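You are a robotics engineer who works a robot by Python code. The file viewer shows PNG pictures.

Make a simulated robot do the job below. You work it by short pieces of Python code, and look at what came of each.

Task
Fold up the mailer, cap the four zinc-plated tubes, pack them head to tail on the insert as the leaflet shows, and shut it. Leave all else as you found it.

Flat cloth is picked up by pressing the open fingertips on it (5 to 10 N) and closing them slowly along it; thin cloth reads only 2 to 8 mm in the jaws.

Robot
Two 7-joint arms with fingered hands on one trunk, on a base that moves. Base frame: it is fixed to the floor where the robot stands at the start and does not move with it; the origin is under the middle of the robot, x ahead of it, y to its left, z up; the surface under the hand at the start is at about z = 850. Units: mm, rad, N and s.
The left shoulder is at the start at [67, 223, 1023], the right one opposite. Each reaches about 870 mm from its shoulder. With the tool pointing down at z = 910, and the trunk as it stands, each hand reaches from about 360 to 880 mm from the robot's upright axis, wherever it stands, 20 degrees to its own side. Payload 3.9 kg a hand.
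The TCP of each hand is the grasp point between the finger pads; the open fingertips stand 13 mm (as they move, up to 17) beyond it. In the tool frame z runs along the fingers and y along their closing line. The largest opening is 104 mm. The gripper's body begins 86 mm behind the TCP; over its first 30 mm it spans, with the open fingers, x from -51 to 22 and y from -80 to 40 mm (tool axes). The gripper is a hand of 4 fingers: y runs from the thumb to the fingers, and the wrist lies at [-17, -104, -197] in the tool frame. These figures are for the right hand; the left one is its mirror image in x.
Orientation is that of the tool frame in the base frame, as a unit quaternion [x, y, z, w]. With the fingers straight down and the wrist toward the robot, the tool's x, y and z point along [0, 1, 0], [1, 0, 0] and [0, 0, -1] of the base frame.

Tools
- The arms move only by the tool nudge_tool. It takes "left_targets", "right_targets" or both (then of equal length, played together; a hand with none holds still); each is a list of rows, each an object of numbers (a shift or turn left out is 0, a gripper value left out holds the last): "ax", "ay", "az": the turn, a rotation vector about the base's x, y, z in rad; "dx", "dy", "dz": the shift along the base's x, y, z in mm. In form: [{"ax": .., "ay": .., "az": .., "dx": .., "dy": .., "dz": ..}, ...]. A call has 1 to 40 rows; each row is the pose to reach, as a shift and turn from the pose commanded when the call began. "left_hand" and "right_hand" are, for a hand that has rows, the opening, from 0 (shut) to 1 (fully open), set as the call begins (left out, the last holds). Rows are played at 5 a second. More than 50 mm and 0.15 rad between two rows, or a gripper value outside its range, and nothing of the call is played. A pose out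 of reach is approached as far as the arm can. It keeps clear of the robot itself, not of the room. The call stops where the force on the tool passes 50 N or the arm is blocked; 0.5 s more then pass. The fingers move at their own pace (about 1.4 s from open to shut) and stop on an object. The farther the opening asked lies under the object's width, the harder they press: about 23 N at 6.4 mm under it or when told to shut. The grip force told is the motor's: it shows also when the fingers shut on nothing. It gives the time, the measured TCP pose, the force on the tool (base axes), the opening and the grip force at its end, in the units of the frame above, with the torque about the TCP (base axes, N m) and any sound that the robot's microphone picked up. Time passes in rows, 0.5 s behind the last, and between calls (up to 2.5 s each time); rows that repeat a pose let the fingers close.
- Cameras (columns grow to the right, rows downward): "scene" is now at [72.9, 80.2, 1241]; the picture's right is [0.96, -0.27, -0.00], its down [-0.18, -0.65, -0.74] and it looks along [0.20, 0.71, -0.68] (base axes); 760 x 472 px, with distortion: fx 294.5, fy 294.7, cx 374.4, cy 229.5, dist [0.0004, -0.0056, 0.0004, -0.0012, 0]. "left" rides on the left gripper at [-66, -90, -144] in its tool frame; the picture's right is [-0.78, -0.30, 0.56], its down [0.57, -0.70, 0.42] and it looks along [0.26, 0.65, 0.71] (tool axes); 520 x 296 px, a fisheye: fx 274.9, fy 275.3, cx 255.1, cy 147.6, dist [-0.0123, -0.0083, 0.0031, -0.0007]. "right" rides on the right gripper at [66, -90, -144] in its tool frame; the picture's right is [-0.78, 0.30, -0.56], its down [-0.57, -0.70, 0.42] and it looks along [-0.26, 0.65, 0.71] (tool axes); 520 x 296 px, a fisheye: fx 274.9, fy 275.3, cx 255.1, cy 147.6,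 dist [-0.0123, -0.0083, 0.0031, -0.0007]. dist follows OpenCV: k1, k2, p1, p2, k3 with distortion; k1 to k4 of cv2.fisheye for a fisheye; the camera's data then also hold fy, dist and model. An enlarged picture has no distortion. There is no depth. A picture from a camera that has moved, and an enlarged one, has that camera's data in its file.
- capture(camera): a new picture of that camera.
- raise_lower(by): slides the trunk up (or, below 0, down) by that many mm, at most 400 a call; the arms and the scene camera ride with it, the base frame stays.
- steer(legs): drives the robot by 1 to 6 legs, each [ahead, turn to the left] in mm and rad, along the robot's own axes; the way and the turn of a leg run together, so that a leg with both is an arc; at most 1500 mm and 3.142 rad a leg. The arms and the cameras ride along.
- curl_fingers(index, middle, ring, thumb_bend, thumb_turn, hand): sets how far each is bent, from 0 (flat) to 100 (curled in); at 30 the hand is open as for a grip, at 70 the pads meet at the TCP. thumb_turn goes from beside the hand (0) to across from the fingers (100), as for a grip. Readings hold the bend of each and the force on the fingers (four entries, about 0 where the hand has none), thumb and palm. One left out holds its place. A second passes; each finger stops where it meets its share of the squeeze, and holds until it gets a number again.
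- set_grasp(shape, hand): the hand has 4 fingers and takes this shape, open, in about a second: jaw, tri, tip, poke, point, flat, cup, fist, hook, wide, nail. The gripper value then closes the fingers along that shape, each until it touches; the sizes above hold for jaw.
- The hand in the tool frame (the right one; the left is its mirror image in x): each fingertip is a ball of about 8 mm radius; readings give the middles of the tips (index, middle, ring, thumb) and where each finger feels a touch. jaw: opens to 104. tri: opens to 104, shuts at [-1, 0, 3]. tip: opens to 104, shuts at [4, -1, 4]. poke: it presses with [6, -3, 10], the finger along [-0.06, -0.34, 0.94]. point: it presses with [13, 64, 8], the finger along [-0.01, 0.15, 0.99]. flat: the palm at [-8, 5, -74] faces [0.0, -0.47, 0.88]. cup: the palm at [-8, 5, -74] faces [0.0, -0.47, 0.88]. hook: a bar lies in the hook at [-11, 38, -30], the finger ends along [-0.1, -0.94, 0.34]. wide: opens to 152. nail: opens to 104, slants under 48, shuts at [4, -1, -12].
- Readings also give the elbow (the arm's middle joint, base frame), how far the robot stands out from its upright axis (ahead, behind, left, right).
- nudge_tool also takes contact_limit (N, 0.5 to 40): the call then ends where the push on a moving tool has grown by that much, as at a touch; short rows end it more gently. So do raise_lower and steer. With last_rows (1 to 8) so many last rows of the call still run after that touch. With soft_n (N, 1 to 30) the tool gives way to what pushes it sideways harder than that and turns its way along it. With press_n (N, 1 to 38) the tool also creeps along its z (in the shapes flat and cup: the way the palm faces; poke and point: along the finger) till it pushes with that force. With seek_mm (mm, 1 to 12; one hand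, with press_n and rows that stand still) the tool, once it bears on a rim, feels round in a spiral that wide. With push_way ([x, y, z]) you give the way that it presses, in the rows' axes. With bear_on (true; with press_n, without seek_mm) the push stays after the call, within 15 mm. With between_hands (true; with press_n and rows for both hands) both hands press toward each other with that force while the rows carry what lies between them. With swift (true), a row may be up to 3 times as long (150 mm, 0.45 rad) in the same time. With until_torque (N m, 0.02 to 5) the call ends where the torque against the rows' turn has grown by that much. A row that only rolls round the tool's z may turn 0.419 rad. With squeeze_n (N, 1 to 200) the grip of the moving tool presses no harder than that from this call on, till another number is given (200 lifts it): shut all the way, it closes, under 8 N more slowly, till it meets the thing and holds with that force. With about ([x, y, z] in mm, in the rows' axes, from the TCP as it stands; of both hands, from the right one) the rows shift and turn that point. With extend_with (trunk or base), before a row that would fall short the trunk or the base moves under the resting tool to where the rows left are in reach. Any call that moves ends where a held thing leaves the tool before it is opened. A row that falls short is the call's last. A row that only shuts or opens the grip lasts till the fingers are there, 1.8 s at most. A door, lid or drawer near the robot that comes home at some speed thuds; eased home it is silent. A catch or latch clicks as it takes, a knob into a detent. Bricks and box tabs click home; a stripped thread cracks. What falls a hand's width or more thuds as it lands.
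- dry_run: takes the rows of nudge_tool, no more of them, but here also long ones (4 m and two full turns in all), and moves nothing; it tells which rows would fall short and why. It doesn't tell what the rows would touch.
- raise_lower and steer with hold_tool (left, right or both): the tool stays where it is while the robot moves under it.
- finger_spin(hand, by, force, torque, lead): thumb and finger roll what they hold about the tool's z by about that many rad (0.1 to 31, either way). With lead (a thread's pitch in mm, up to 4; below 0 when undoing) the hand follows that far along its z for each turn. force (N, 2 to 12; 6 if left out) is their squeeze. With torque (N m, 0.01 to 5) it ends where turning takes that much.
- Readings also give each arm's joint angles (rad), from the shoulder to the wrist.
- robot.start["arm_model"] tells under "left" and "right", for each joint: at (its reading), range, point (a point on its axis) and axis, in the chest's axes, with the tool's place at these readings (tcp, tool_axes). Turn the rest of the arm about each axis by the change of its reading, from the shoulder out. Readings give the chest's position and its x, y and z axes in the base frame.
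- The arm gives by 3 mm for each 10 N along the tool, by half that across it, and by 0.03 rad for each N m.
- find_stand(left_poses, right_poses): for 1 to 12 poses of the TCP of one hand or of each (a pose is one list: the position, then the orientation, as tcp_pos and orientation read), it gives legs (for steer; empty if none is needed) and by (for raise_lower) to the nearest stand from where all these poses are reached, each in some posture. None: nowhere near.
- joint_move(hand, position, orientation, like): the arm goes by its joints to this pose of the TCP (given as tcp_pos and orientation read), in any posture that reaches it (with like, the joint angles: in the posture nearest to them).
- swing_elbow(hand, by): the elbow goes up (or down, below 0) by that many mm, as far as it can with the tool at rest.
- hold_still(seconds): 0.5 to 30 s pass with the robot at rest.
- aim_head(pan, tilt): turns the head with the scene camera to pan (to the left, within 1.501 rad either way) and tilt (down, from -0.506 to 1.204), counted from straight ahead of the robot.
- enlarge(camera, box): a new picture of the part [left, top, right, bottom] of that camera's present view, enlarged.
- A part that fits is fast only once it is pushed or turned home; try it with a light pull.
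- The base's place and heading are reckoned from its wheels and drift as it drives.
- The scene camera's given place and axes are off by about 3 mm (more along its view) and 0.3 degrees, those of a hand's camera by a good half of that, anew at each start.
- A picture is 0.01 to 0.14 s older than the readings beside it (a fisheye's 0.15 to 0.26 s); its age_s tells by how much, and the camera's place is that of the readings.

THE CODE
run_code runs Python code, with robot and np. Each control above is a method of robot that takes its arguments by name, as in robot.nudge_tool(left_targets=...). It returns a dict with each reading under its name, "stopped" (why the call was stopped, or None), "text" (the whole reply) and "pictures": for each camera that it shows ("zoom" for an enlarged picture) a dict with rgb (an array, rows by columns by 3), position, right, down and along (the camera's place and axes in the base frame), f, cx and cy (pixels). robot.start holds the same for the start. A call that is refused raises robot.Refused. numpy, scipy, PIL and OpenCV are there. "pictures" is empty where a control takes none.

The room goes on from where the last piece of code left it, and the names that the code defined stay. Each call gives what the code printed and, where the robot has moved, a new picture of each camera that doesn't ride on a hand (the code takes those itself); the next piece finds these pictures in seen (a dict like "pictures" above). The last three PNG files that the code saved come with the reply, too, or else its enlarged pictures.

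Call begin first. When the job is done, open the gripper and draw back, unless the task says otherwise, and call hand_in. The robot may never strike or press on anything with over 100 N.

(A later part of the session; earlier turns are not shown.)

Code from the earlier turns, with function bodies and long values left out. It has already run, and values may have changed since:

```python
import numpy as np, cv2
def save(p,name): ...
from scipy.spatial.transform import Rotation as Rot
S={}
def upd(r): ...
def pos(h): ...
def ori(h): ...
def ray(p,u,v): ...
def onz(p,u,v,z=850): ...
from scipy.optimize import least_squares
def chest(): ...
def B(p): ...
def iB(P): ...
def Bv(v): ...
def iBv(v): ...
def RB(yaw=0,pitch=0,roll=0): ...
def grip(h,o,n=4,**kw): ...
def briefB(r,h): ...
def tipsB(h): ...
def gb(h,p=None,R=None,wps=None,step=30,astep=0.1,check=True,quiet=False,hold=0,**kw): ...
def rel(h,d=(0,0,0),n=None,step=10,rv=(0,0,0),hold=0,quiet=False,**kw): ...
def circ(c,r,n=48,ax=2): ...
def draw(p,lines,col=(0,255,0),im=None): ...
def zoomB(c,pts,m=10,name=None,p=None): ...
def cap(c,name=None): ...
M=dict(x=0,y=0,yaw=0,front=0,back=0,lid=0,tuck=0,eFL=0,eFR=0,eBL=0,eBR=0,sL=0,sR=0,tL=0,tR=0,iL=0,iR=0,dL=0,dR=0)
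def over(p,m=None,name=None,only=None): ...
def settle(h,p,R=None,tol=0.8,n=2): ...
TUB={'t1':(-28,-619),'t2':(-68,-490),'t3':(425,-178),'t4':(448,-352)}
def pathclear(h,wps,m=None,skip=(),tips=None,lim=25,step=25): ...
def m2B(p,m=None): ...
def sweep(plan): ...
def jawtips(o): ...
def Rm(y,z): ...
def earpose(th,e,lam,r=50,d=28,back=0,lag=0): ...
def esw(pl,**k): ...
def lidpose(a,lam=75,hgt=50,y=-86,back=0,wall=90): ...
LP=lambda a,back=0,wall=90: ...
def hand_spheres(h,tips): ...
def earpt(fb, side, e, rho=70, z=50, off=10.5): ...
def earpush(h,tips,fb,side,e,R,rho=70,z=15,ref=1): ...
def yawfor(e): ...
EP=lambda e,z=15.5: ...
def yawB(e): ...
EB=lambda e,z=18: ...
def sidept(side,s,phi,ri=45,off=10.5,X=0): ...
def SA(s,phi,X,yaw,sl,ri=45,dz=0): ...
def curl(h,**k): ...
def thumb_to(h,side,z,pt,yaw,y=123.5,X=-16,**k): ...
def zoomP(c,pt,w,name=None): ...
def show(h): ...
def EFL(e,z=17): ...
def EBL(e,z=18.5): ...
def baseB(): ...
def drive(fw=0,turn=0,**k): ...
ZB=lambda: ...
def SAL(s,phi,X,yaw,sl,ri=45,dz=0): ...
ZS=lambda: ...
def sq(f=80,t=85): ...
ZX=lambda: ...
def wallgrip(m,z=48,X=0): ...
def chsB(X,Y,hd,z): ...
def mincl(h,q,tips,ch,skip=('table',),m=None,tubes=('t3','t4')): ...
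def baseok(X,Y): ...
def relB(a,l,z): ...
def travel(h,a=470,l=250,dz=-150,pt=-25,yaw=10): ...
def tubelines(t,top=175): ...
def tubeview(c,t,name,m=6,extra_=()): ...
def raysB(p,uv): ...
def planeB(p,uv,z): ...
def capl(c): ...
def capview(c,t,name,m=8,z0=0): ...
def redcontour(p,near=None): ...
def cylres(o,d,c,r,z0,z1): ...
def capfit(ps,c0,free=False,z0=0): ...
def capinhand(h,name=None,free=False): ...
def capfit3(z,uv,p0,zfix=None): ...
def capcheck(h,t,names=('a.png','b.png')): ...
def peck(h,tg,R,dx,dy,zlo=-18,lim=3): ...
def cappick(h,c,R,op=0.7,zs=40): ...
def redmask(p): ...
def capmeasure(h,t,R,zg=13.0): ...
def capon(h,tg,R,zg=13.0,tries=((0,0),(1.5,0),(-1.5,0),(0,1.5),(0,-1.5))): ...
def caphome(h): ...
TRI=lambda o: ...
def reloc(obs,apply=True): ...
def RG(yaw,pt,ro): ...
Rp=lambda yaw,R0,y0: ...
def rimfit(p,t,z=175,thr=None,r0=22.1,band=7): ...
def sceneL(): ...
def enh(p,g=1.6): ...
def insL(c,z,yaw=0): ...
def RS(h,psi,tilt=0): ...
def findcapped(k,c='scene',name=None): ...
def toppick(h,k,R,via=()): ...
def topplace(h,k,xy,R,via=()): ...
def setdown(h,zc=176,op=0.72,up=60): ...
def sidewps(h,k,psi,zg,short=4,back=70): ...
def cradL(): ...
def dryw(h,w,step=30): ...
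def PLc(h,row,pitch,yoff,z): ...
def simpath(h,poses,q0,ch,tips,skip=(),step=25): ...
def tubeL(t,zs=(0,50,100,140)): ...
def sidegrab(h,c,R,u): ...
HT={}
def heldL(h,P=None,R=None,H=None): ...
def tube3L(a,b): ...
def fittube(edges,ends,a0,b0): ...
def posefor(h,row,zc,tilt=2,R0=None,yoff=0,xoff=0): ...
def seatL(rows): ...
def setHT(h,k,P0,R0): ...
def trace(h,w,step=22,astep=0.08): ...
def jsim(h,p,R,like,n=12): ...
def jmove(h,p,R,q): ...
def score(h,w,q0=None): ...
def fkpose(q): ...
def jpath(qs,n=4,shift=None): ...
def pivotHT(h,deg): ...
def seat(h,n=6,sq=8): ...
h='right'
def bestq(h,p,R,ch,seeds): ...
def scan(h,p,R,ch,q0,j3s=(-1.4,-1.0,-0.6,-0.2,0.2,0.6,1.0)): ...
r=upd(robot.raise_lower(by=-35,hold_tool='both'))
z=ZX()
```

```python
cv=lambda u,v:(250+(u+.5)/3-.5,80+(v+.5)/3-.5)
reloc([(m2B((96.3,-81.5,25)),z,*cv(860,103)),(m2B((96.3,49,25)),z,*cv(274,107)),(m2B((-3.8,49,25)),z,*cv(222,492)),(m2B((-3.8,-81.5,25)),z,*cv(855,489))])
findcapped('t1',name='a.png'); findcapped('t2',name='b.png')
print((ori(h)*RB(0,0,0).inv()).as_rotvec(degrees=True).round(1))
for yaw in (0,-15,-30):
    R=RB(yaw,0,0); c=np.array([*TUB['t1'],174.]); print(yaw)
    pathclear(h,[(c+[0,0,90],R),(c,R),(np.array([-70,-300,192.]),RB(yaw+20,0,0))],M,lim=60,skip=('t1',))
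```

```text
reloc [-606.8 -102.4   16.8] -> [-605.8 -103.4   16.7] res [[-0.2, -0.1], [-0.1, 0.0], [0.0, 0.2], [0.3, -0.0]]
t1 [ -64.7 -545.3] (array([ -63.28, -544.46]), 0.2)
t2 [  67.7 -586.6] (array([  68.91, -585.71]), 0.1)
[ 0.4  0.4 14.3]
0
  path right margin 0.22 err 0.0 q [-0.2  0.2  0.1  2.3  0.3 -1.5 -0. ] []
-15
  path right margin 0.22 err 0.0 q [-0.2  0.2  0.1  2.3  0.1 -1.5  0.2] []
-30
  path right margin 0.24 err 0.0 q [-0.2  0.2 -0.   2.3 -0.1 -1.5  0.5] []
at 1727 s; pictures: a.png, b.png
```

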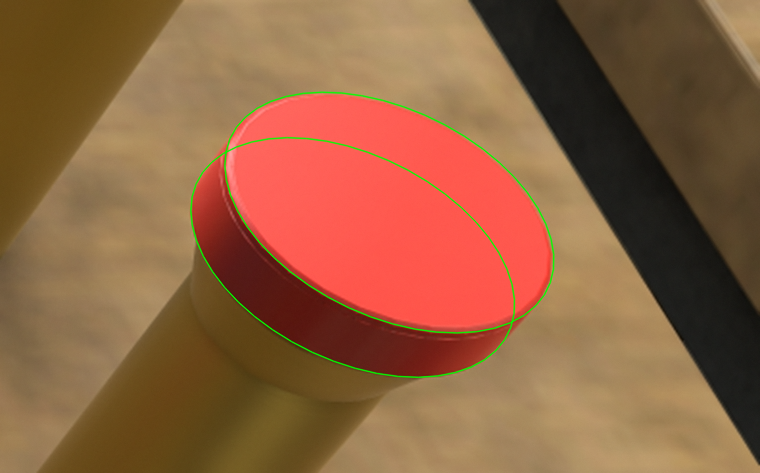

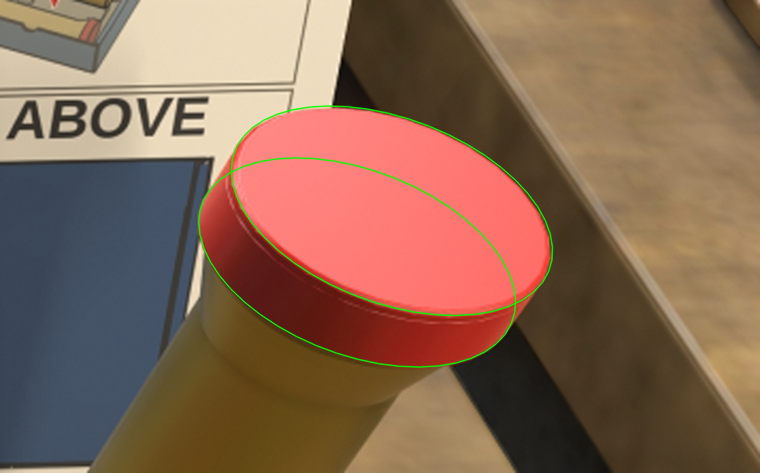

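```python
print(S['right_shape'])
R=RB(-5,0,0); toppick(h,'t1',R); briefB(S,h)
topplace(h,'t1',(-20,-295),RB(15,0,0)); briefB(S,h); print(TUB)
```

```text
tri
  path right margin 0.25 err 0.0 q [-0.2  0.4  0.6  2.   0.5 -1.4 -0.1] []
right settled [ -62.9 -543.8  213.3]
right settled [ -63.6 -544.   173.2]
right t=1735.8 stop=None B=[ -62.6 -544.3  192.7] F=[-0.1  0.3 -3.1] T=[ 0.03 -0.01 -0.02] open=42.9 grip=14.0 ff=[6.4, 6.6, 0.0, 0.0, 12.9, 0.1]
   elbowB=[-470. -432.  258.] j=[-0.21  0.41  0.64  2.02  0.55 -1.4  -0.05]
[[9.0, 28.5, 3.6], [-10.6, 28.3, 3.8], [-30.2, -4.0, -63.3], [-0.3, -32.9, 3.2]]
right t=1735.8 stop=None B=[ -62.6 -544.3  192.7] F=[-0.1  0.3 -3.1] T=[ 0.03 -0.01 -0.02] open=42.9 grip=14.0 ff=[6.4, 6.6, 0.0, 0.0, 12.9, 0.1]
   elbowB=[-470. -432.  258.] j=[-0.21  0.41  0.64  2.02  0.55 -1.4  -0.05]
  path right margin 0.36 err 0.0 q [-0.   0.3  0.1  2.1  0.3 -1.5  0.1] []
down [ -20.5 -294.9  174. ] [-0.5  0.3 -2. ] True
right t=1746.2 stop=None B=[ -19.  -295.2  233.5] F=[ 0.1  0.7 -0.5] T=[ 0.04 -0.03 -0.01] open=74.8 grip=0.0 ff=[0.0, 0.0, 0.0, 0.0, 0.0, 0.1]
   elbowB=[-409. -382.  240.] j=[ 0.02  0.33  0.14  2.19  0.33 -1.57  0.11]
{'t2': (np.float64(68.91), np.float64(-585.71)), 't1': (np.float64(-20.5), np.float64(-294.9))}
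at 1746 s; pictures: scene
```

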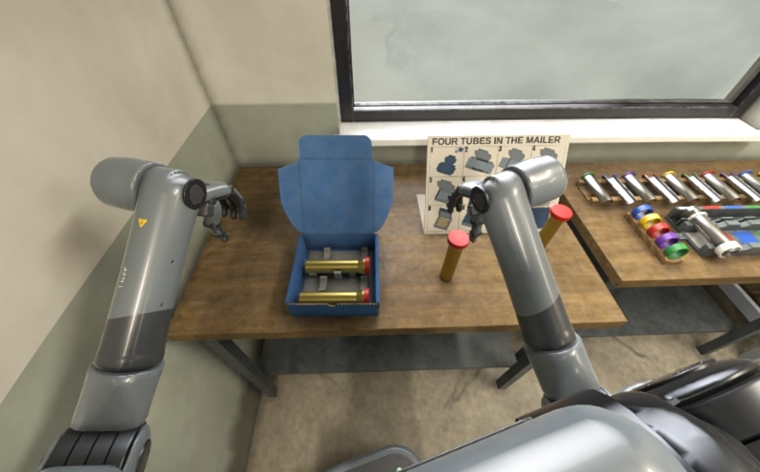

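```python
rel(h,(0,0,20),quiet=True)
upd(robot.set_grasp(shape='jaw',hand=h)); grip(h,0.62,n=4)
findcapped('t1')
R,c,u=sidewps(h,'t1',80,106)
w=[(c-u*65+[0,0,120],R),(c-u*60+[0,0,10],R),(c-u*42,R)]
pathclear(h,w,M,lim=80); trace(h,w); dryw(h,w)
```

```text
t1 [ -20.5 -294.9] (array([ -19.34, -296.44]), 0.11)
  path right margin 0.3 err 0.0 q [ 0.1  0.   1.1  1.3  1.5 -1.5 -0.1] [(28, 't1', 'index_t'), (33, 'table', 'w6')]
28 j5 0.4 1.5 j6 -1.6 -1.47 j2 -0.0 0.3
every row is in reach
at 1750 s; pictures: scene, 1676_zoom.png
```

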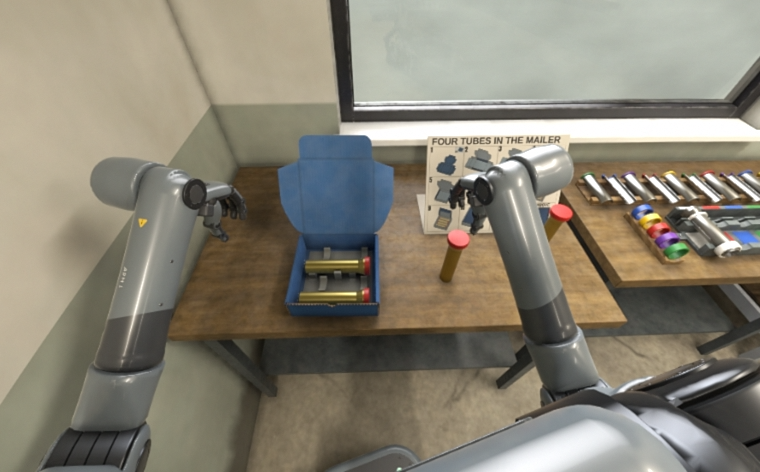

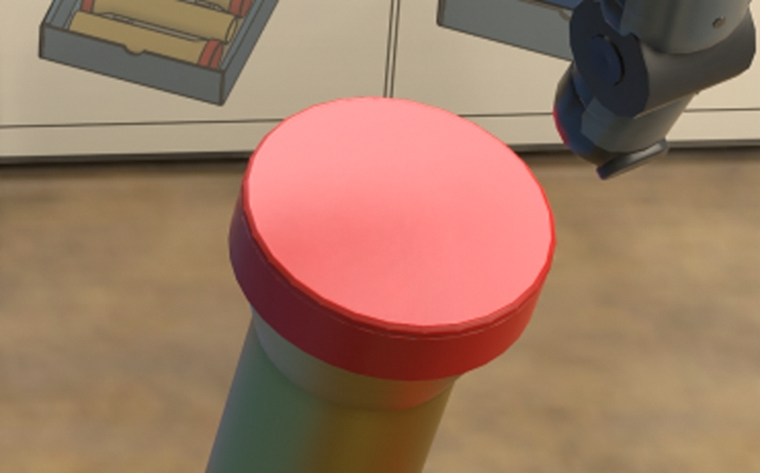

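```python
R,c,u=sidewps(h,'t1',80,108)
gb(h,c-u*65+[0,0,120],R,step=25,astep=0.08,hold=1)
gb(h,wps=[(c-u*60+[0,0,10],R),(c-u*42,R)],step=15,hold=2,contact_limit=6); settle(h,c-u*42,R)
zz=zoomB('scene',[(*TUB['t1'],0),(*TUB['t1'],200),c-u*200+[-80,0,0],c+[60,60,0]],15); save(draw(zz,[circ((*TUB['t1'],108),17.5),circ((*TUB['t1'],177),26)]),'a.png')
pr=cap('right'); save(draw(pr,[circ((*TUB['t1'],108),17.5),circ((*TUB['t1'],177),26),circ((*TUB['t1'],0),17.5)]),'b.png')
```

```text
right t=1754.7 stop=None B=[ -31.7 -368.3  229. ] F=[0.4 0.4 0.5] T=[ 0.03 -0.02  0.03] open=64.4 grip=0.1 ff=[0.1, 0.1, 0.0, 0.1, 0.0, 0.1]
   elbowB=[-481. -387.  236.] j=[-0.19  0.22  0.74  1.75  1.78 -1.19  0.2 ]
right t=1760.5 stop=None B=[ -27.8 -347.6  108.2] F=[-0.4 -1.3 -0.3] T=[ 0.    0.02 -0.03] open=64.4 grip=0.0 ff=[0.0, 0.0, 0.1, 0.0, 0.0, 0.0]
   elbowB=[-451. -374.  234.] j=[-0.08  0.2   0.71  1.34  1.84 -1.23 -0.16]
right settled [ -27.1 -344.8  106.6]
at 1762 s; pictures: scene, a.png, b.png
```

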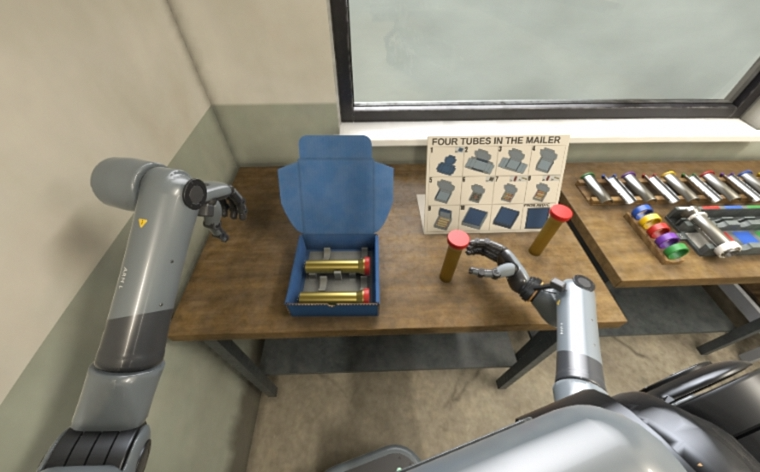

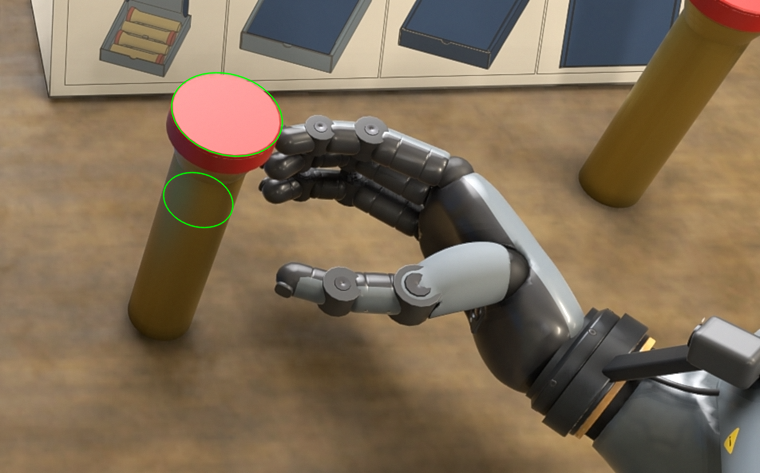

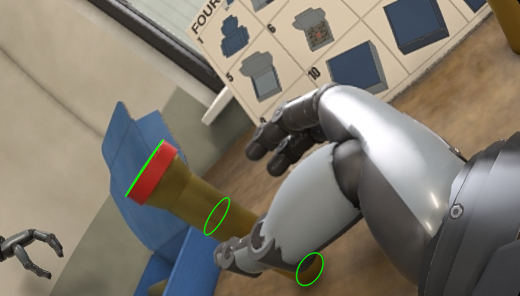

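```python
P0,R0=sidegrab(h,c,R,u); setHT(h,'t1',P0,R0)
Rd=RB(0,-8,0); Rc=ori(h); Rh=Rot.from_rotvec((Rd*Rc.inv()).as_rotvec()*0.5)*Rc
w=[(np.array([-5,-290,150.]),Rh),(np.array([0,-250,150.]),Rd)]
pathclear(h,w,M,lim=80); trace(h,w); dryw(h,w)
zz=zoomB('scene',[iB(pos(h))+d for d in ([0,0,-130],[0,0,90],[-80,-120,0],[60,60,0])],15); save(draw(zz,heldL(h)),'a.png')
```

```text
right settled [ -21.1 -303.7  108.9]
[[8.9, 23.9, 4.4], [-10.5, 23.6, 4.2], [-31.3, 22.3, -0.6], [-0.6, -23.5, 3.2]] [2.9, 2.4, 0.8, 0.0, 5.1, 0.0] 30.9
right t=1769.9 stop=None B=[ -21.  -303.7  109.2] F=[ 0.  -1.2  1. ] T=[-0.02 -0.05  0.01] open=27.5 grip=17.6 ff=[8.8, 5.3, 2.1, 0.1, 15.6, 0.0]
   elbowB=[-464. -375.  234.] j=[-0.13  0.22  0.55  1.41  1.91 -1.08 -0.18]
[[9.6, 21.5, 4.2], [-10.5, 23.6, 4.2], [-31.3, 22.3, -0.6], [-0.6, -23.3, 2.3]]
right t=1771.7 stop=None B=[ -21.  -303.7  134. ] F=[ 1.  -0.3 -3.8] T=[-0.    0.03  0.  ] open=27.6 grip=18.0 ff=[8.4, 5.3, 2.1, 0.0, 16.1, 0.0]
   elbowB=[-474. -380.  235.] j=[-0.17  0.22  0.54  1.52  1.89 -1.05 -0.09]
{'tail': array([-109.193,   -0.75 ,    7.6  ]), 'top': array([67.806, -0.75 ,  7.412])}
  path right margin 0.46 err 0.0 q [-0.1  0.4 -0.2  2.  -0.1 -1.2  0.6] []
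20 j5 -0.1 1.8 j6 -1.2 -0.79 j2 0.2 0.4
every row is in reach
at 1772 s; pictures: scene, a.png
```

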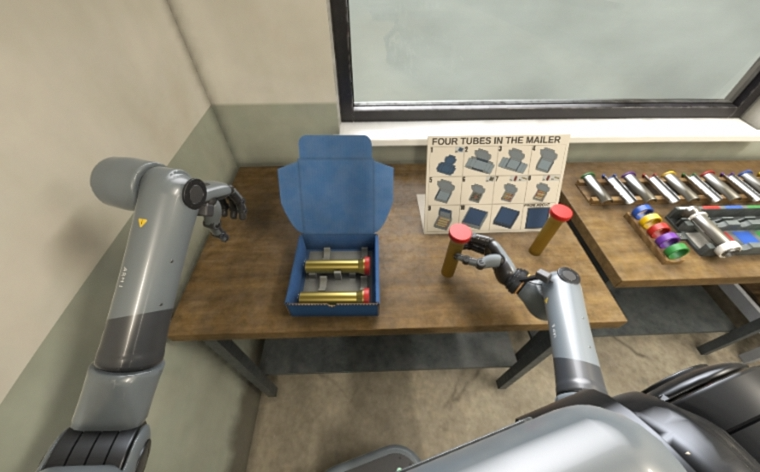

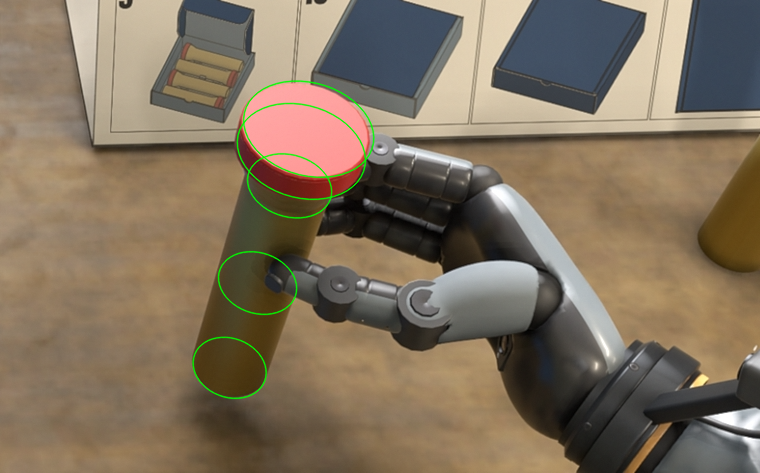

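```python
gb(h,*w[0],step=20,astep=0.07,hold=1)
gb(h,*w[1],step=20,astep=0.07,hold=2)
print(S[h+'_fingertips'])
zz=zoomB('scene',[iB(pos(h))+d for d in ([0,-130,-30],[0,90,-30],[-50,0,80],[50,0,60])],15); save(draw(zz,heldL(h)),'a.png')
```

```text
right t=1774.8 stop=None B=[  -4.6 -290.6  148.7] F=[ 0.3 -0.1 -2.9] T=[0.   0.02 0.02] open=27.6 grip=18.2 ff=[9.4, 4.3, 0.7, 0.0, 14.7, 0.1]
   elbowB=[-488. -431.  256.] j=[-0.28  0.42  0.21  1.98  0.96 -0.8   0.39]
right t=1776.8 stop=stopped in row 8 (right hand): the held thing left the tool; the commanded pose is now the measured one B=[  -3.7 -270.2  152.4] F=[ 0.1  0.1 -0.3] T=[ 0.03 -0.01  0.03] open=6.9 grip=0.1 ff=[0.0, 0.0, 0.0, 0.0, 0.0, 0.0]
   elbowB=[-473. -408.  247.] j=[-0.21  0.39  0.02  2.06  0.33 -0.99  0.57]
  >> heard: thud
  >> stopped in row 8 (right hand): the held thing left the tool; the commanded pose is now the measured one
[[8.5, 13.1, 4.5], [-10.1, 11.9, 4.2], [-30.7, 13.4, 0.4], [0.0, -10.8, 3.0]]
at 1777 s; pictures: scene, a.png
```

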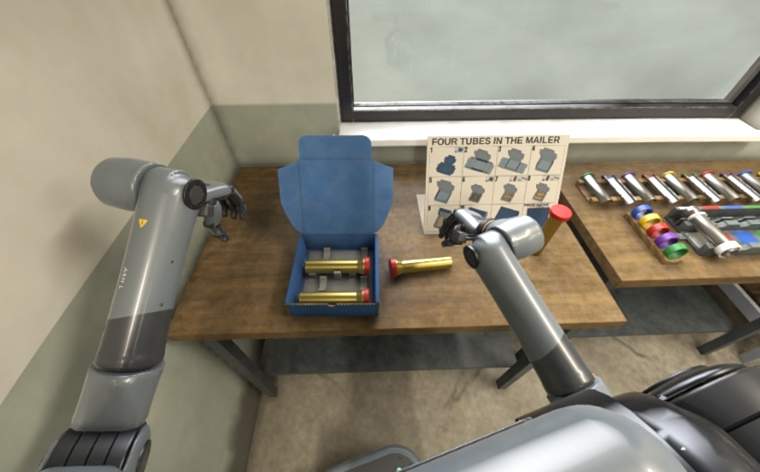

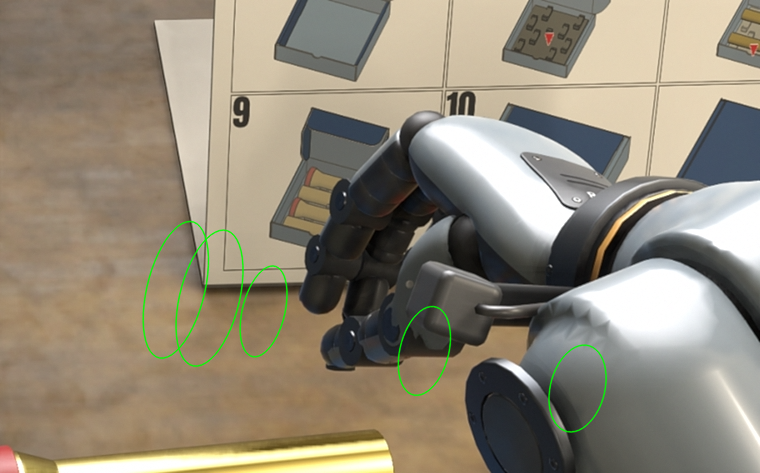

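```python
HT.pop(h,None)
pts=[(-90,-110,0),(40,-110,60),(-90,-330,0),(40,-330,60)]
z1=zoomB('scene',pts,8); save(z1['rgb'],'a.png')
upd(robot.hold_still(seconds=2))
z2=zoomB('scene',pts,8); save(z2['rgb'],'b.png')
z=ZX(); save(draw(z,cradL()+seatL([1,3]),im=over(z)),'c.png')
```

```text
at 1779 s; pictures: scene, a.png, b.png, c.png
```

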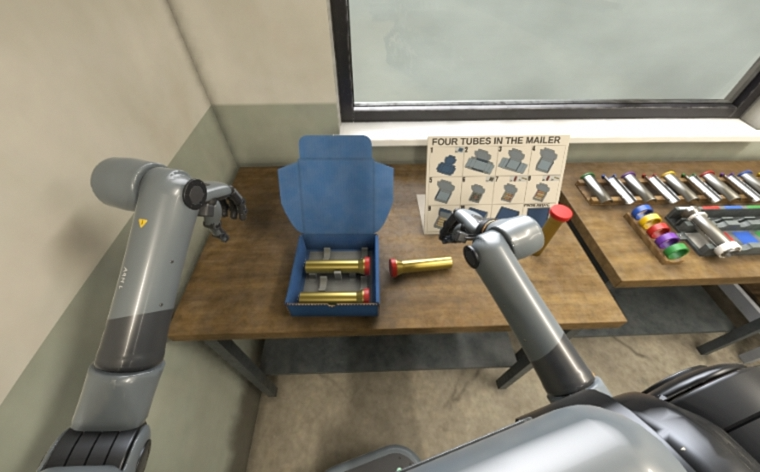

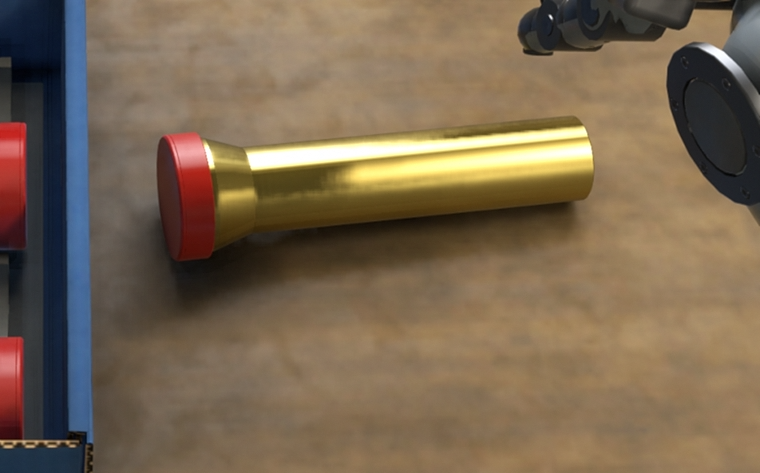

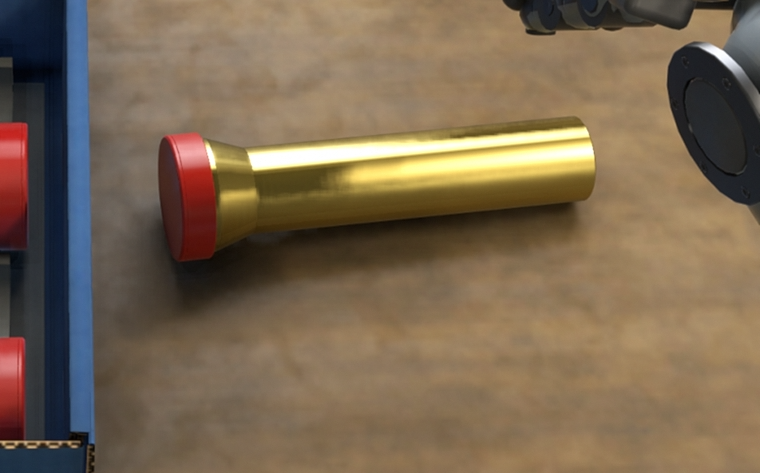

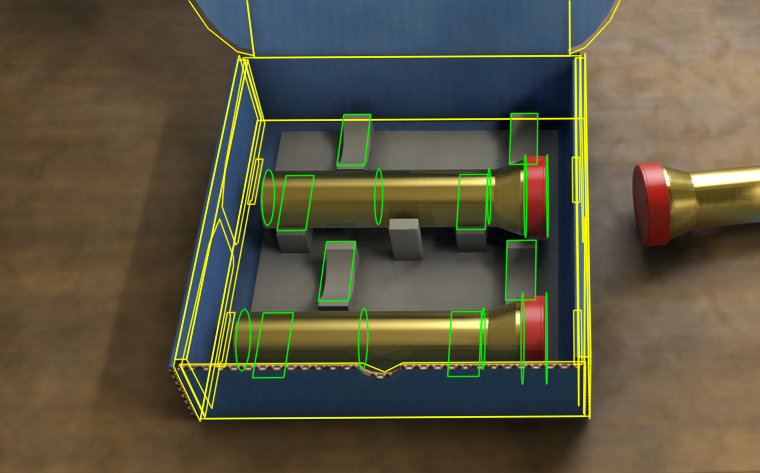

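```python
a0=iB(onz(z2,577,158,850+17.5)); b0=iB(onz(z2,176,196,850+26.7)); print(a0,b0,np.linalg.norm(b0-a0))
def fitlying(p,edges,ends,a0,b0):
    E=[(iB(o),iBv(d),r) for o,d,r in [(*ray(p,u,v),r) for u,v,r in edges]]; N=[(iB(o),iBv(d),s,r) for o,d,s,r in [(*ray(p,u,v),s,r) for u,v,s,r in ends]]
    sl=8.5/163
    def ad(x): return np.array([x[0],x[1],17.5]),np.array([np.cos(x[2])*np.sqrt(1-sl*sl),np.sin(x[2])*np.sqrt(1-sl*sl),sl])
    def f(x):
        a,d=ad(x); out=[]
        for o,v,r in E: n=np.cross(v,d); n/=np.linalg.norm(n); out.append(abs((a-o)@n)-r)
        for o,v,s,r in N:
            ts=np.linspace(0,2*np.pi,720)[:,None]; e1=np.cross(d,[0,0,1]); e1/=np.linalg.norm(e1); e2=np.cross(d,e1); C=a+d*s+r*(np.cos(ts)*e1+np.sin(ts)*e2)-o
            out.append(np.linalg.norm(np.cross(C,v),axis=1).min())
        return out
    s=least_squares(f,[a0[0],a0[1],np.arctan2(*(b0-a0)[1::-1])],x_scale=[1,1,.01]); print('res',np.round(s.fun,1)); return ad(s.x)
a,d=fitlying(z2,[(270,145,17.5),(560,117,17.5),(270,231,17.5),(560,202,17.5)],[(595,160,0,17.5),(160,185,177,26)],a0,b0); print(a,d,a+177*d)
save(draw(z2,tube3L(a,a+177*d)),'a.png')
grip(h,0.62,n=6,squeeze_n=18); briefB(S,h)
```

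```text
[  21.022 -312.006   17.5  ] [  -2.352 -140.025   26.7  ] 173.80588395616573
res [0.1 0.3 0.1 0.3 0.3 0.3]
[  21.314 -313.109   17.5  ] [-0.138  0.989  0.052] [  -3.139 -138.049   26.73 ]
right t=1781.1 stop=None B=[  -2.7 -269.3  150.9] F=[-1.  -0.2  0.2] T=[0.   0.   0.02] open=64.9 grip=0.0 ff=[0.0, 0.0, 0.0, 0.1, 0.0, 0.0]
   elbowB=[-470. -414.  248.] j=[-0.21  0.39  0.02  2.06  0.34 -0.99  0.57]
at 1781 s; pictures: scene, a.png
```

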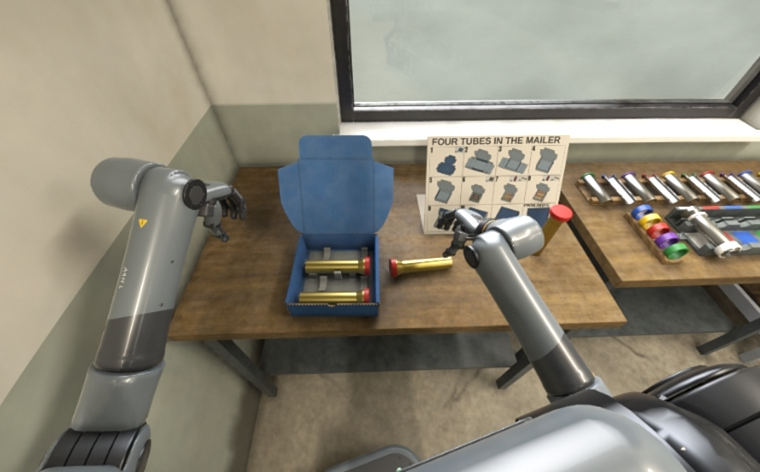

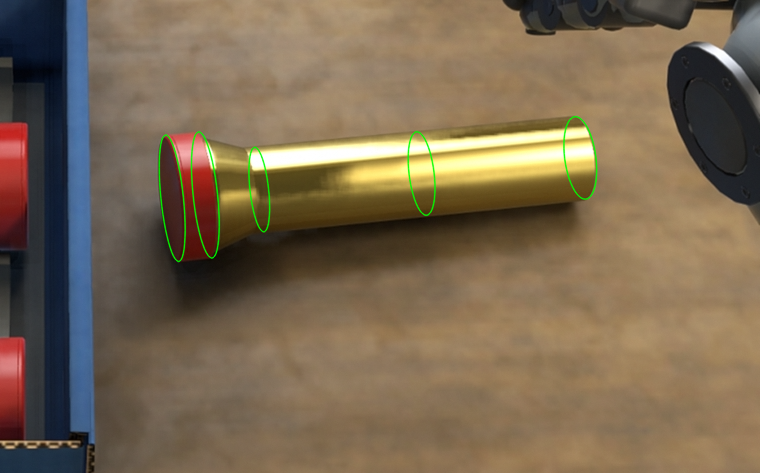

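```python
def lyingpose(a,d,s=96,ax=0.5,pitch=-3):
    y=np.cross(d,[0,0,1]); y/=np.linalg.norm(y); zt=np.cross(d,y); t=np.radians(pitch)
    z2_=zt*np.cos(t)-y*np.sin(t); y2=np.cross(z2_,d)
    R=Rot.from_matrix(np.c_[Bv(d),Bv(y2),Bv(z2_)]); return a+s*d-ax*z2_,R
c,R=lyingpose(a,d); print(c,(R*RB(0,0,0).inv()).as_rotvec(degrees=True))
w=[(c+[0,0,100],R),(c+[0,0,45],R)]; pathclear(h,w+[(c,R)],M,lim=60); trace(h,w)
gb(h,wps=w,step=22,astep=0.08,hold=1); settle(h,*w[-1])
zz=zoomB('scene',[c+d_ for d_ in ([0,-130,-30],[0,100,-30],[-50,0,100],[50,0,80])],15); save(draw(zz,tube3L(a,a+177*d)+[[c+[0,0,45],c]]),'a.png')
pr=cap('right'); save(draw(pr,tube3L(a,a+177*d)),'b.png')
```

```text
[   8.029 -218.19    23.005] [ 3.715 -2.039  7.87 ]
  path right margin 0.48 err 0.0 q [-0.   0.4 -0.3  1.7  0.  -0.9  0.6] [(8, 'table', 'thumb_t')]
8 j5 0.1 0.3 j6 -1.1 -1.0 j2 0.4 0.4
right t=1783.2 stop=None B=[   8.9 -217.2   70.5] F=[-0.5  0.   0.8] T=[-0.01 -0.04 -0.01] open=64.9 grip=0.0 ff=[0.0, 0.0, 0.1, 0.1, 0.0, 0.0]
   elbowB=[-423. -391.  244.] j=[-0.04  0.39 -0.24  1.79  0.08 -1.    0.54]
right settled [   7.1 -218.6   67.7]
at 1784 s; pictures: scene, a.png, b.png
```

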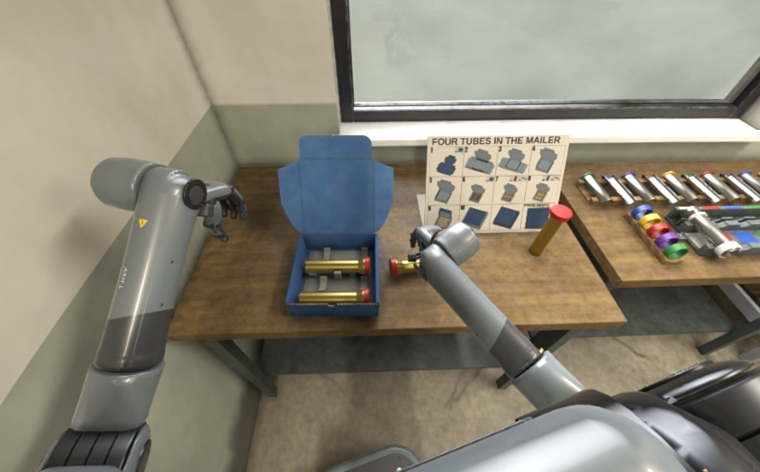

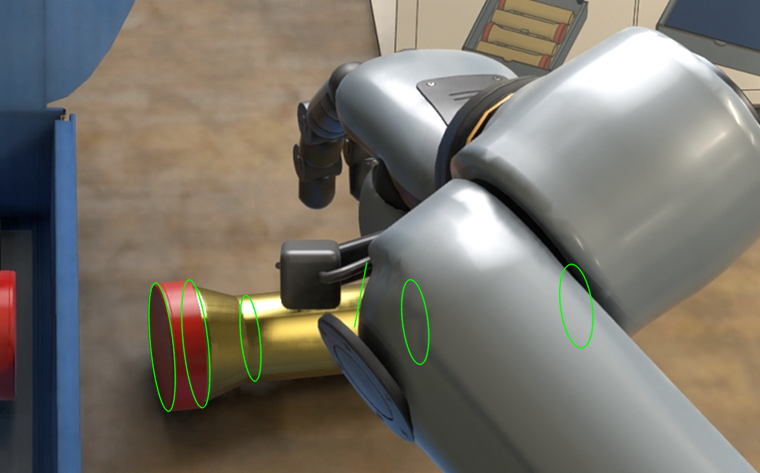

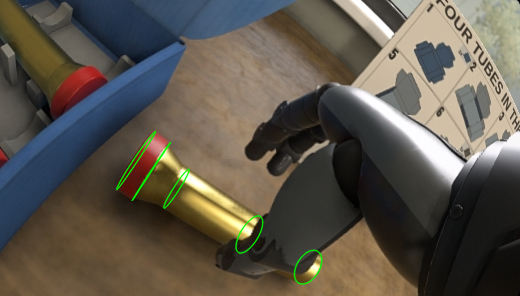

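```python
r=gb(h,c,R,step=6,contact_limit=3,hold=1,quiet=True); assert not r['stopped']; settle(h,c,R,tol=0.7)
grip(h,0.45,n=3); grip(h,0,n=8,squeeze_n=6); print(S[h+'_fingertips'],S[h+'_finger forces'],S[h+'_opening'])
r=grip(h,0,n=4,squeeze_n=18); briefB(r,h); print(S[h+'_fingertips'])
P0,R0=pos(h),ori(h); T=np.array(S[h+'_fingertips']); y=(T[:2,1].mean()+T[3,1])/2
HT[h]=dict(tail=R0.inv().apply(B(a)-P0),top=R0.inv().apply(B(a+177*d)-P0)); print(HT[h],y); HT[h]['tail'][1]=HT[h]['top'][1]=y
r=rel(h,(0,0,12),step=4,hold=3); print(S[h+'_fingertips'],S.get(h+'_touch'))
for i in range(2):
    upd(robot.hold_still(seconds=2)); print(S[h+'_fingertips'],S[h+'_finger forces'],S[h+'_opening'])
pr=cap('right'); save(cv2.resize(draw(pr,heldL(h)),None,fx=2,fy=2),'b.png')
```

```text
right settled [   9.3 -219.    24.1]
[[8.9, 21.8, 3.4], [-10.4, 23.0, 4.0], [-31.2, 21.5, 0.3], [0.1, -26.0, 3.1]] [2.1, 2.5, 0.8, 0.1, 5.6, 0.0] 31.6
right t=1792.4 stop=None B=[   9.9 -218.2   24.1] F=[ 0.   0.1 -0.7] T=[ 0.02 -0.    0.03] open=29.3 grip=17.9 ff=[8.3, 5.7, 2.3, 0.1, 16.9, 0.1]
   elbowB=[-425. -381.  244.] j=[-0.03  0.36 -0.26  1.65  0.05 -0.88  0.55]
[[8.9, 21.8, 3.4], [-10.4, 23.0, 4.0], [-31.2, 21.5, 0.3], [-0.3, -25.0, 2.6]]
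{'tail': array([-95.801,  -1.848,   1.496]), 'top': array([81.199, -1.994,  1.547])} -1.3000000000000007
right t=1793.7 stop=None B=[   9.2 -218.4   35. ] F=[-0.4 -0.8 -3.1] T=[-0.01  0.02  0.02] open=28.7 grip=17.9 ff=[8.4, 5.7, 2.3, 0.1, 16.6, 0.0]
   elbowB=[-425. -386.  240.] j=[-0.03  0.36 -0.26  1.68  0.06 -0.92  0.55]
[[8.9, 21.8, 3.4], [-10.4, 23.0, 4.0], [-31.2, 21.5, 0.3], [-0.3, -25.0, 2.6]] [[8.4, 16.3, 4.6], [-10.8, 15.5, 3.8], [-30.5, 16.0, -0.7], [0.0, -19.3, 3.7]]
[[8.9, 21.8, 3.4], [-10.4, 23.0, 4.0], [-31.2, 21.5, 0.3], [-0.3, -25.0, 2.6]] [8.6, 5.8, 2.3, 0.0, 16.4, 0.0] 28.7
[[8.9, 21.8, 3.4], [-10.4, 23.0, 4.0], [-31.2, 21.5, 0.3], [-0.3, -25.0, 2.6]] [8.5, 5.7, 2.2, 0.0, 16.5, 0.1] 28.7
at 1798 s; pictures: scene, b.png
```

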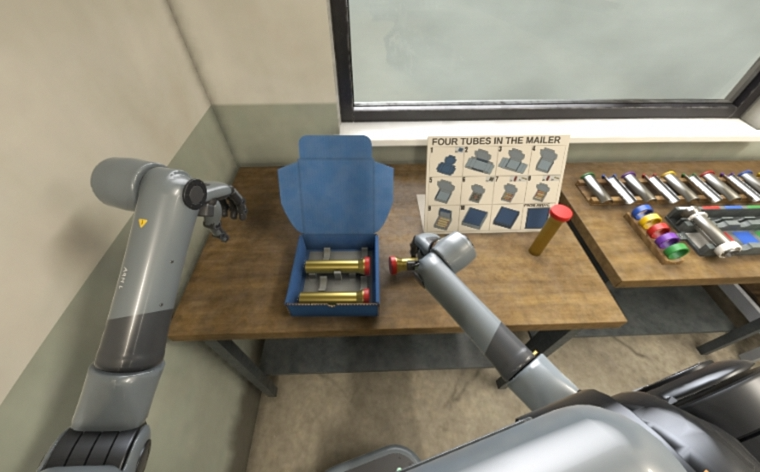

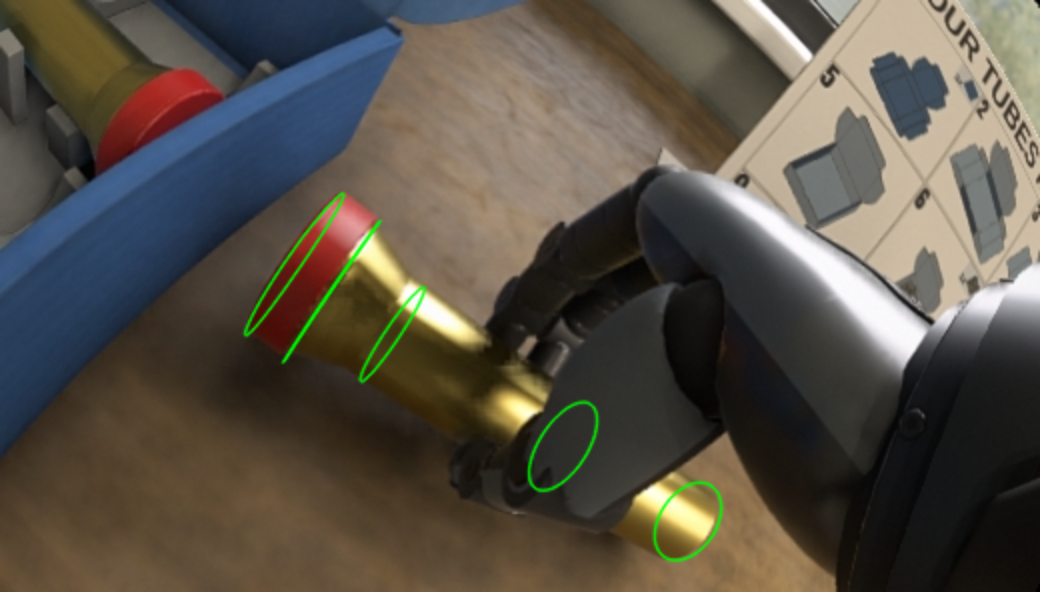

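```python
p2,R2=posefor(h,2,125,tilt=4,R0=RB(0,-7,0)); print(p2,(R2*RB(0,0,0).inv()).as_rotvec(degrees=True))
gb(h,np.array([0,-215,125.]),R2,step=14,astep=0.05,hold=1)
r=upd(robot.swing_elbow(hand=h,by=40)); briefB(r,h)
w=[(p2,R2)]; pathclear(h,w+[(p2-[0,0,76],R2)],M,lim=60); trace(h,w); dryw(h,w+[(p2-[0,0,76],R2)])
```

```text
[-46.757  17.39  127.175] [ 5.399 -5.98  -0.542]
right t=1799.5 stop=None B=[  -1.  -213.6  125.6] F=[-0.3  0.2 -3.3] T=[-0.   -0.02 -0.02] open=28.6 grip=17.8 ff=[8.4, 6.0, 2.1, 0.0, 16.7, 0.0]
   elbowB=[-444. -376.  240.] j=[-0.08  0.32 -0.23  1.95 -0.1  -1.12  0.68]
right t=1800.6 stop=None B=[  -1.4 -215.6  124.9] F=[-0.2  1.2 -2.6] T=[ 0.04 -0.01 -0.03] open=28.6 grip=17.9 ff=[8.3, 6.0, 2.1, 0.0, 16.7, 0.0]
   elbowB=[-408. -452.  280.] j=[-0.04  0.66 -0.42  1.98 -0.01 -1.09  1.01]
  path right margin 0.54 err 0.0 q [ 0.3  0.2 -0.8  1.5 -0.4 -1.2  1.4] [(33, 'floor', 'thumb_t'), (33, 'front', 'thumb'), (36, 'table', 'thumb_t'), (40, 'iR', 'thumb_t'), (40, 'sR', 'thumb_t'), (40, 'tR', 'thumb_t')]
11 j5 -0.3 -0.0 j6 -1.4 -1.12 j2 0.2 0.6
every row is in reach
at 1801 s; pictures: scene
```

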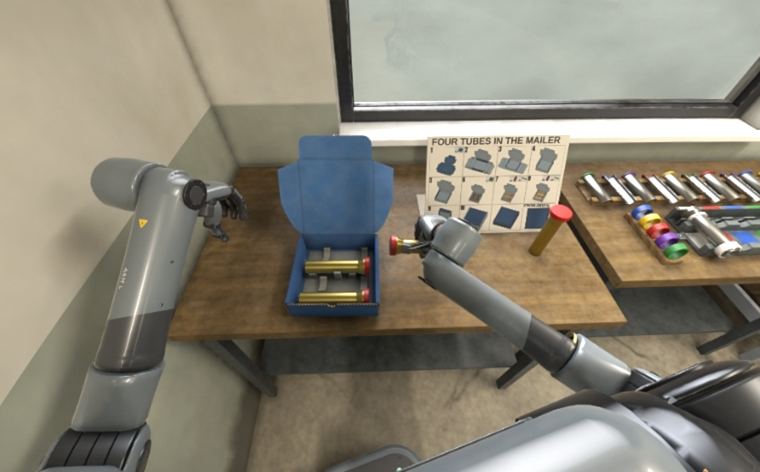

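```python
gb(h,p2,R2,step=18,hold=2); settle(h,p2,R2); print(S[h+'_fingertips'])
z=ZX(); save(draw(z,heldL(h),col=(255,0,255),im=draw(z,cradL(),im=over(z))),'a.png')
pr=cap('right'); save(cv2.resize(draw(pr,heldL(h),col=(255,0,255),im=draw(pr,cradL()+seatL([1,3]),im=over(pr))),None,fx=2,fy=2),'b.png')
pl=cap('left'); save(cv2.resize(draw(pl,heldL(h),col=(255,0,255),im=over(pl)),None,fx=2,fy=2),'c.png')
```

```text
right t=1804.0 stop=None B=[-43.6  18.1 128.9] F=[ 0.   0.5 -3.1] T=[0.02 0.01 0.03] open=28.6 grip=18.3 ff=[8.4, 6.1, 2.1, 0.0, 16.7, 0.0]
   elbowB=[-354. -299.  246.] j=[ 0.3   0.22 -0.78  1.68 -0.32 -1.37  1.23]
right settled [-47.5  18.3 127.4]
[[8.9, 21.8, 3.4], [-10.4, 23.0, 4.0], [-31.2, 21.5, 0.3], [-0.3, -25.0, 2.6]]
at 1805 s; pictures: scene, a.png, b.png, c.png
```

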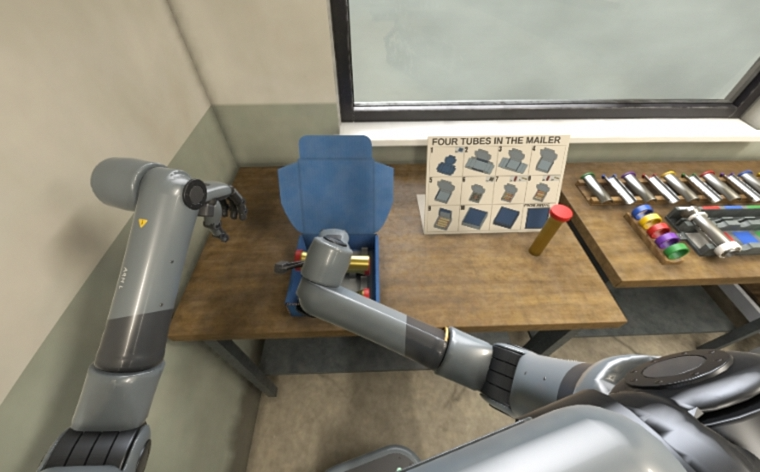

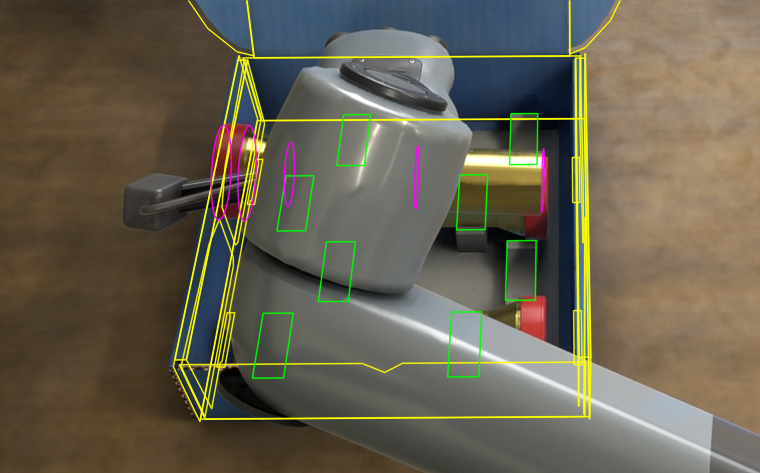

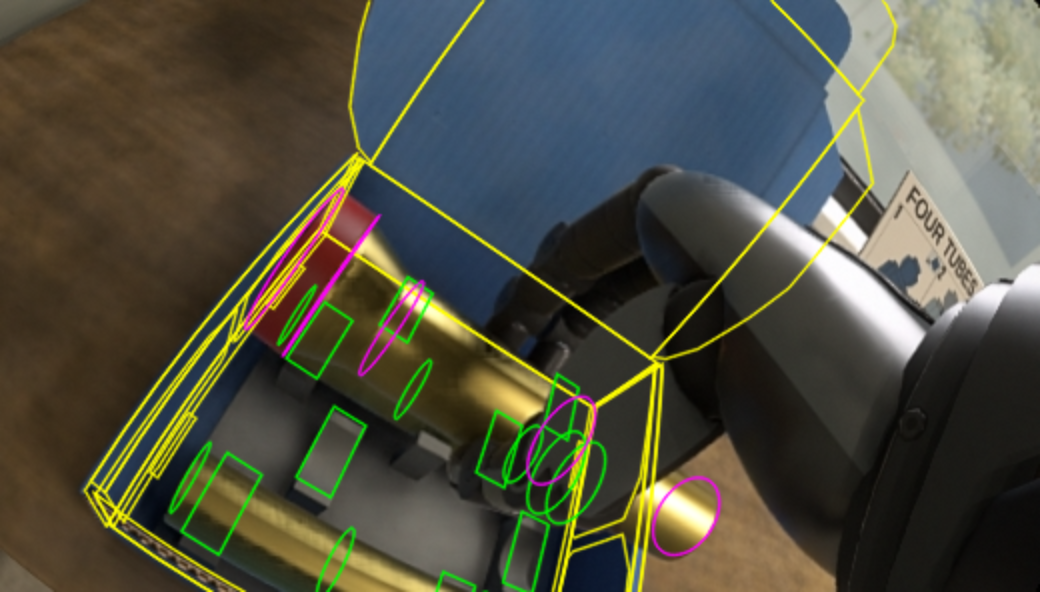

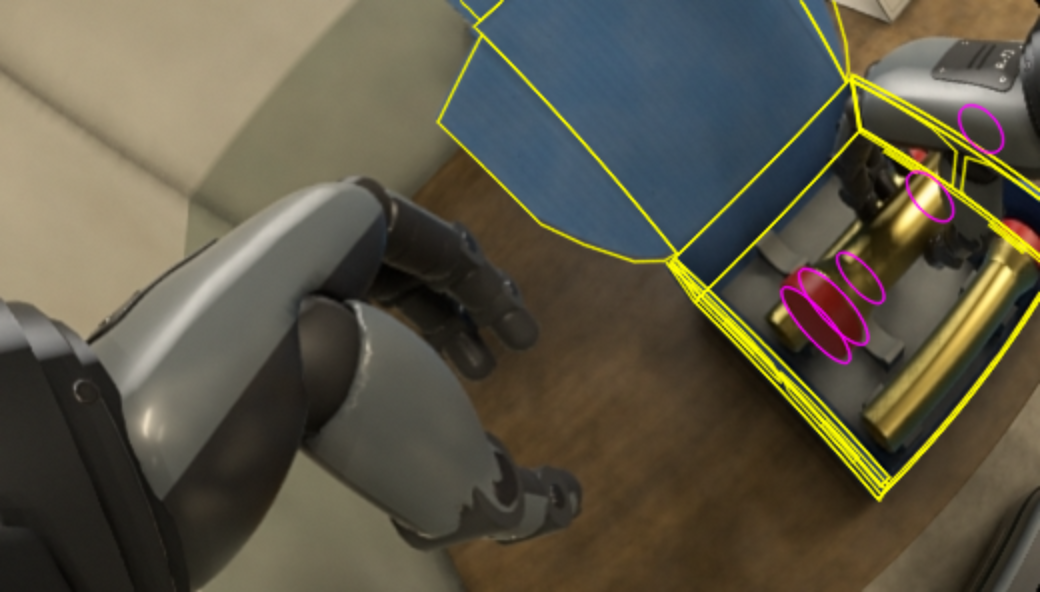

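```python
p2,R2=posefor(h,2,85,tilt=10,R0=RB(0,-8,0)); gb(h,p2,R2,step=12,astep=0.04,hold=1,contact_limit=4,quiet=True)
p2,R2=posefor(h,2,60,tilt=10,R0=RB(0,-8,0)); r=gb(h,p2,R2,step=6,hold=1,contact_limit=3); settle(h,p2,R2,tol=0.7); briefB(S,h)
print([ (np.array(t)-[M['x'],M['y'],0]).round(1) for t in tipsB(h)])
def look3():
    z=ZX(); save(draw(z,heldL(h) if h in HT else [],col=(255,0,255),im=draw(z,cradL())),'a.png')
    pr=cap('right'); save(cv2.resize(draw(pr,heldL(h) if h in HT else [],col=(255,0,255),im=draw(pr,seatL([1,3]))),None,fx=2,fy=2),'b.png')
    zl=zoomB('left',[m2B((x,y,z_)) for x in(-110,110) for y in (-110,110) for z_ in (0,70)],3); save(enh(zl),'c.png')
look3()
```

```text
right t=1808.7 stop=None B=[-45.6  17.1  61.4] F=[-0.3  0.4 -3.5] T=[-0.   -0.01  0.  ] open=28.6 grip=18.2 ff=[8.3, 5.8, 2.1, 0.0, 16.6, 0.0]
   elbowB=[-376. -315.  237.] j=[ 0.22  0.24 -0.81  1.55 -0.4  -1.11  1.4 ]
right settled [-46.7  17.6  62.4]
right t=1809.9 stop=None B=[-46.7  17.6  62.4] F=[ 0.1 -0.6 -2.1] T=[ 0.01 -0.02 -0.01] open=28.6 grip=17.8 ff=[8.3, 5.9, 2.1, 0.1, 16.7, 0.0]
   elbowB=[-377. -318.  239.] j=[ 0.22  0.24 -0.8   1.56 -0.4  -1.12  1.4 ]
[array([-1.5, 16.1, 63.7]), array([-0.3, -2.8, 59.9]), array([ -2.5, -23.9,  59.6]), array([-48. ,   8.5,  56.3])]
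at 1810 s; pictures: scene, a.png, b.png, c.png
```

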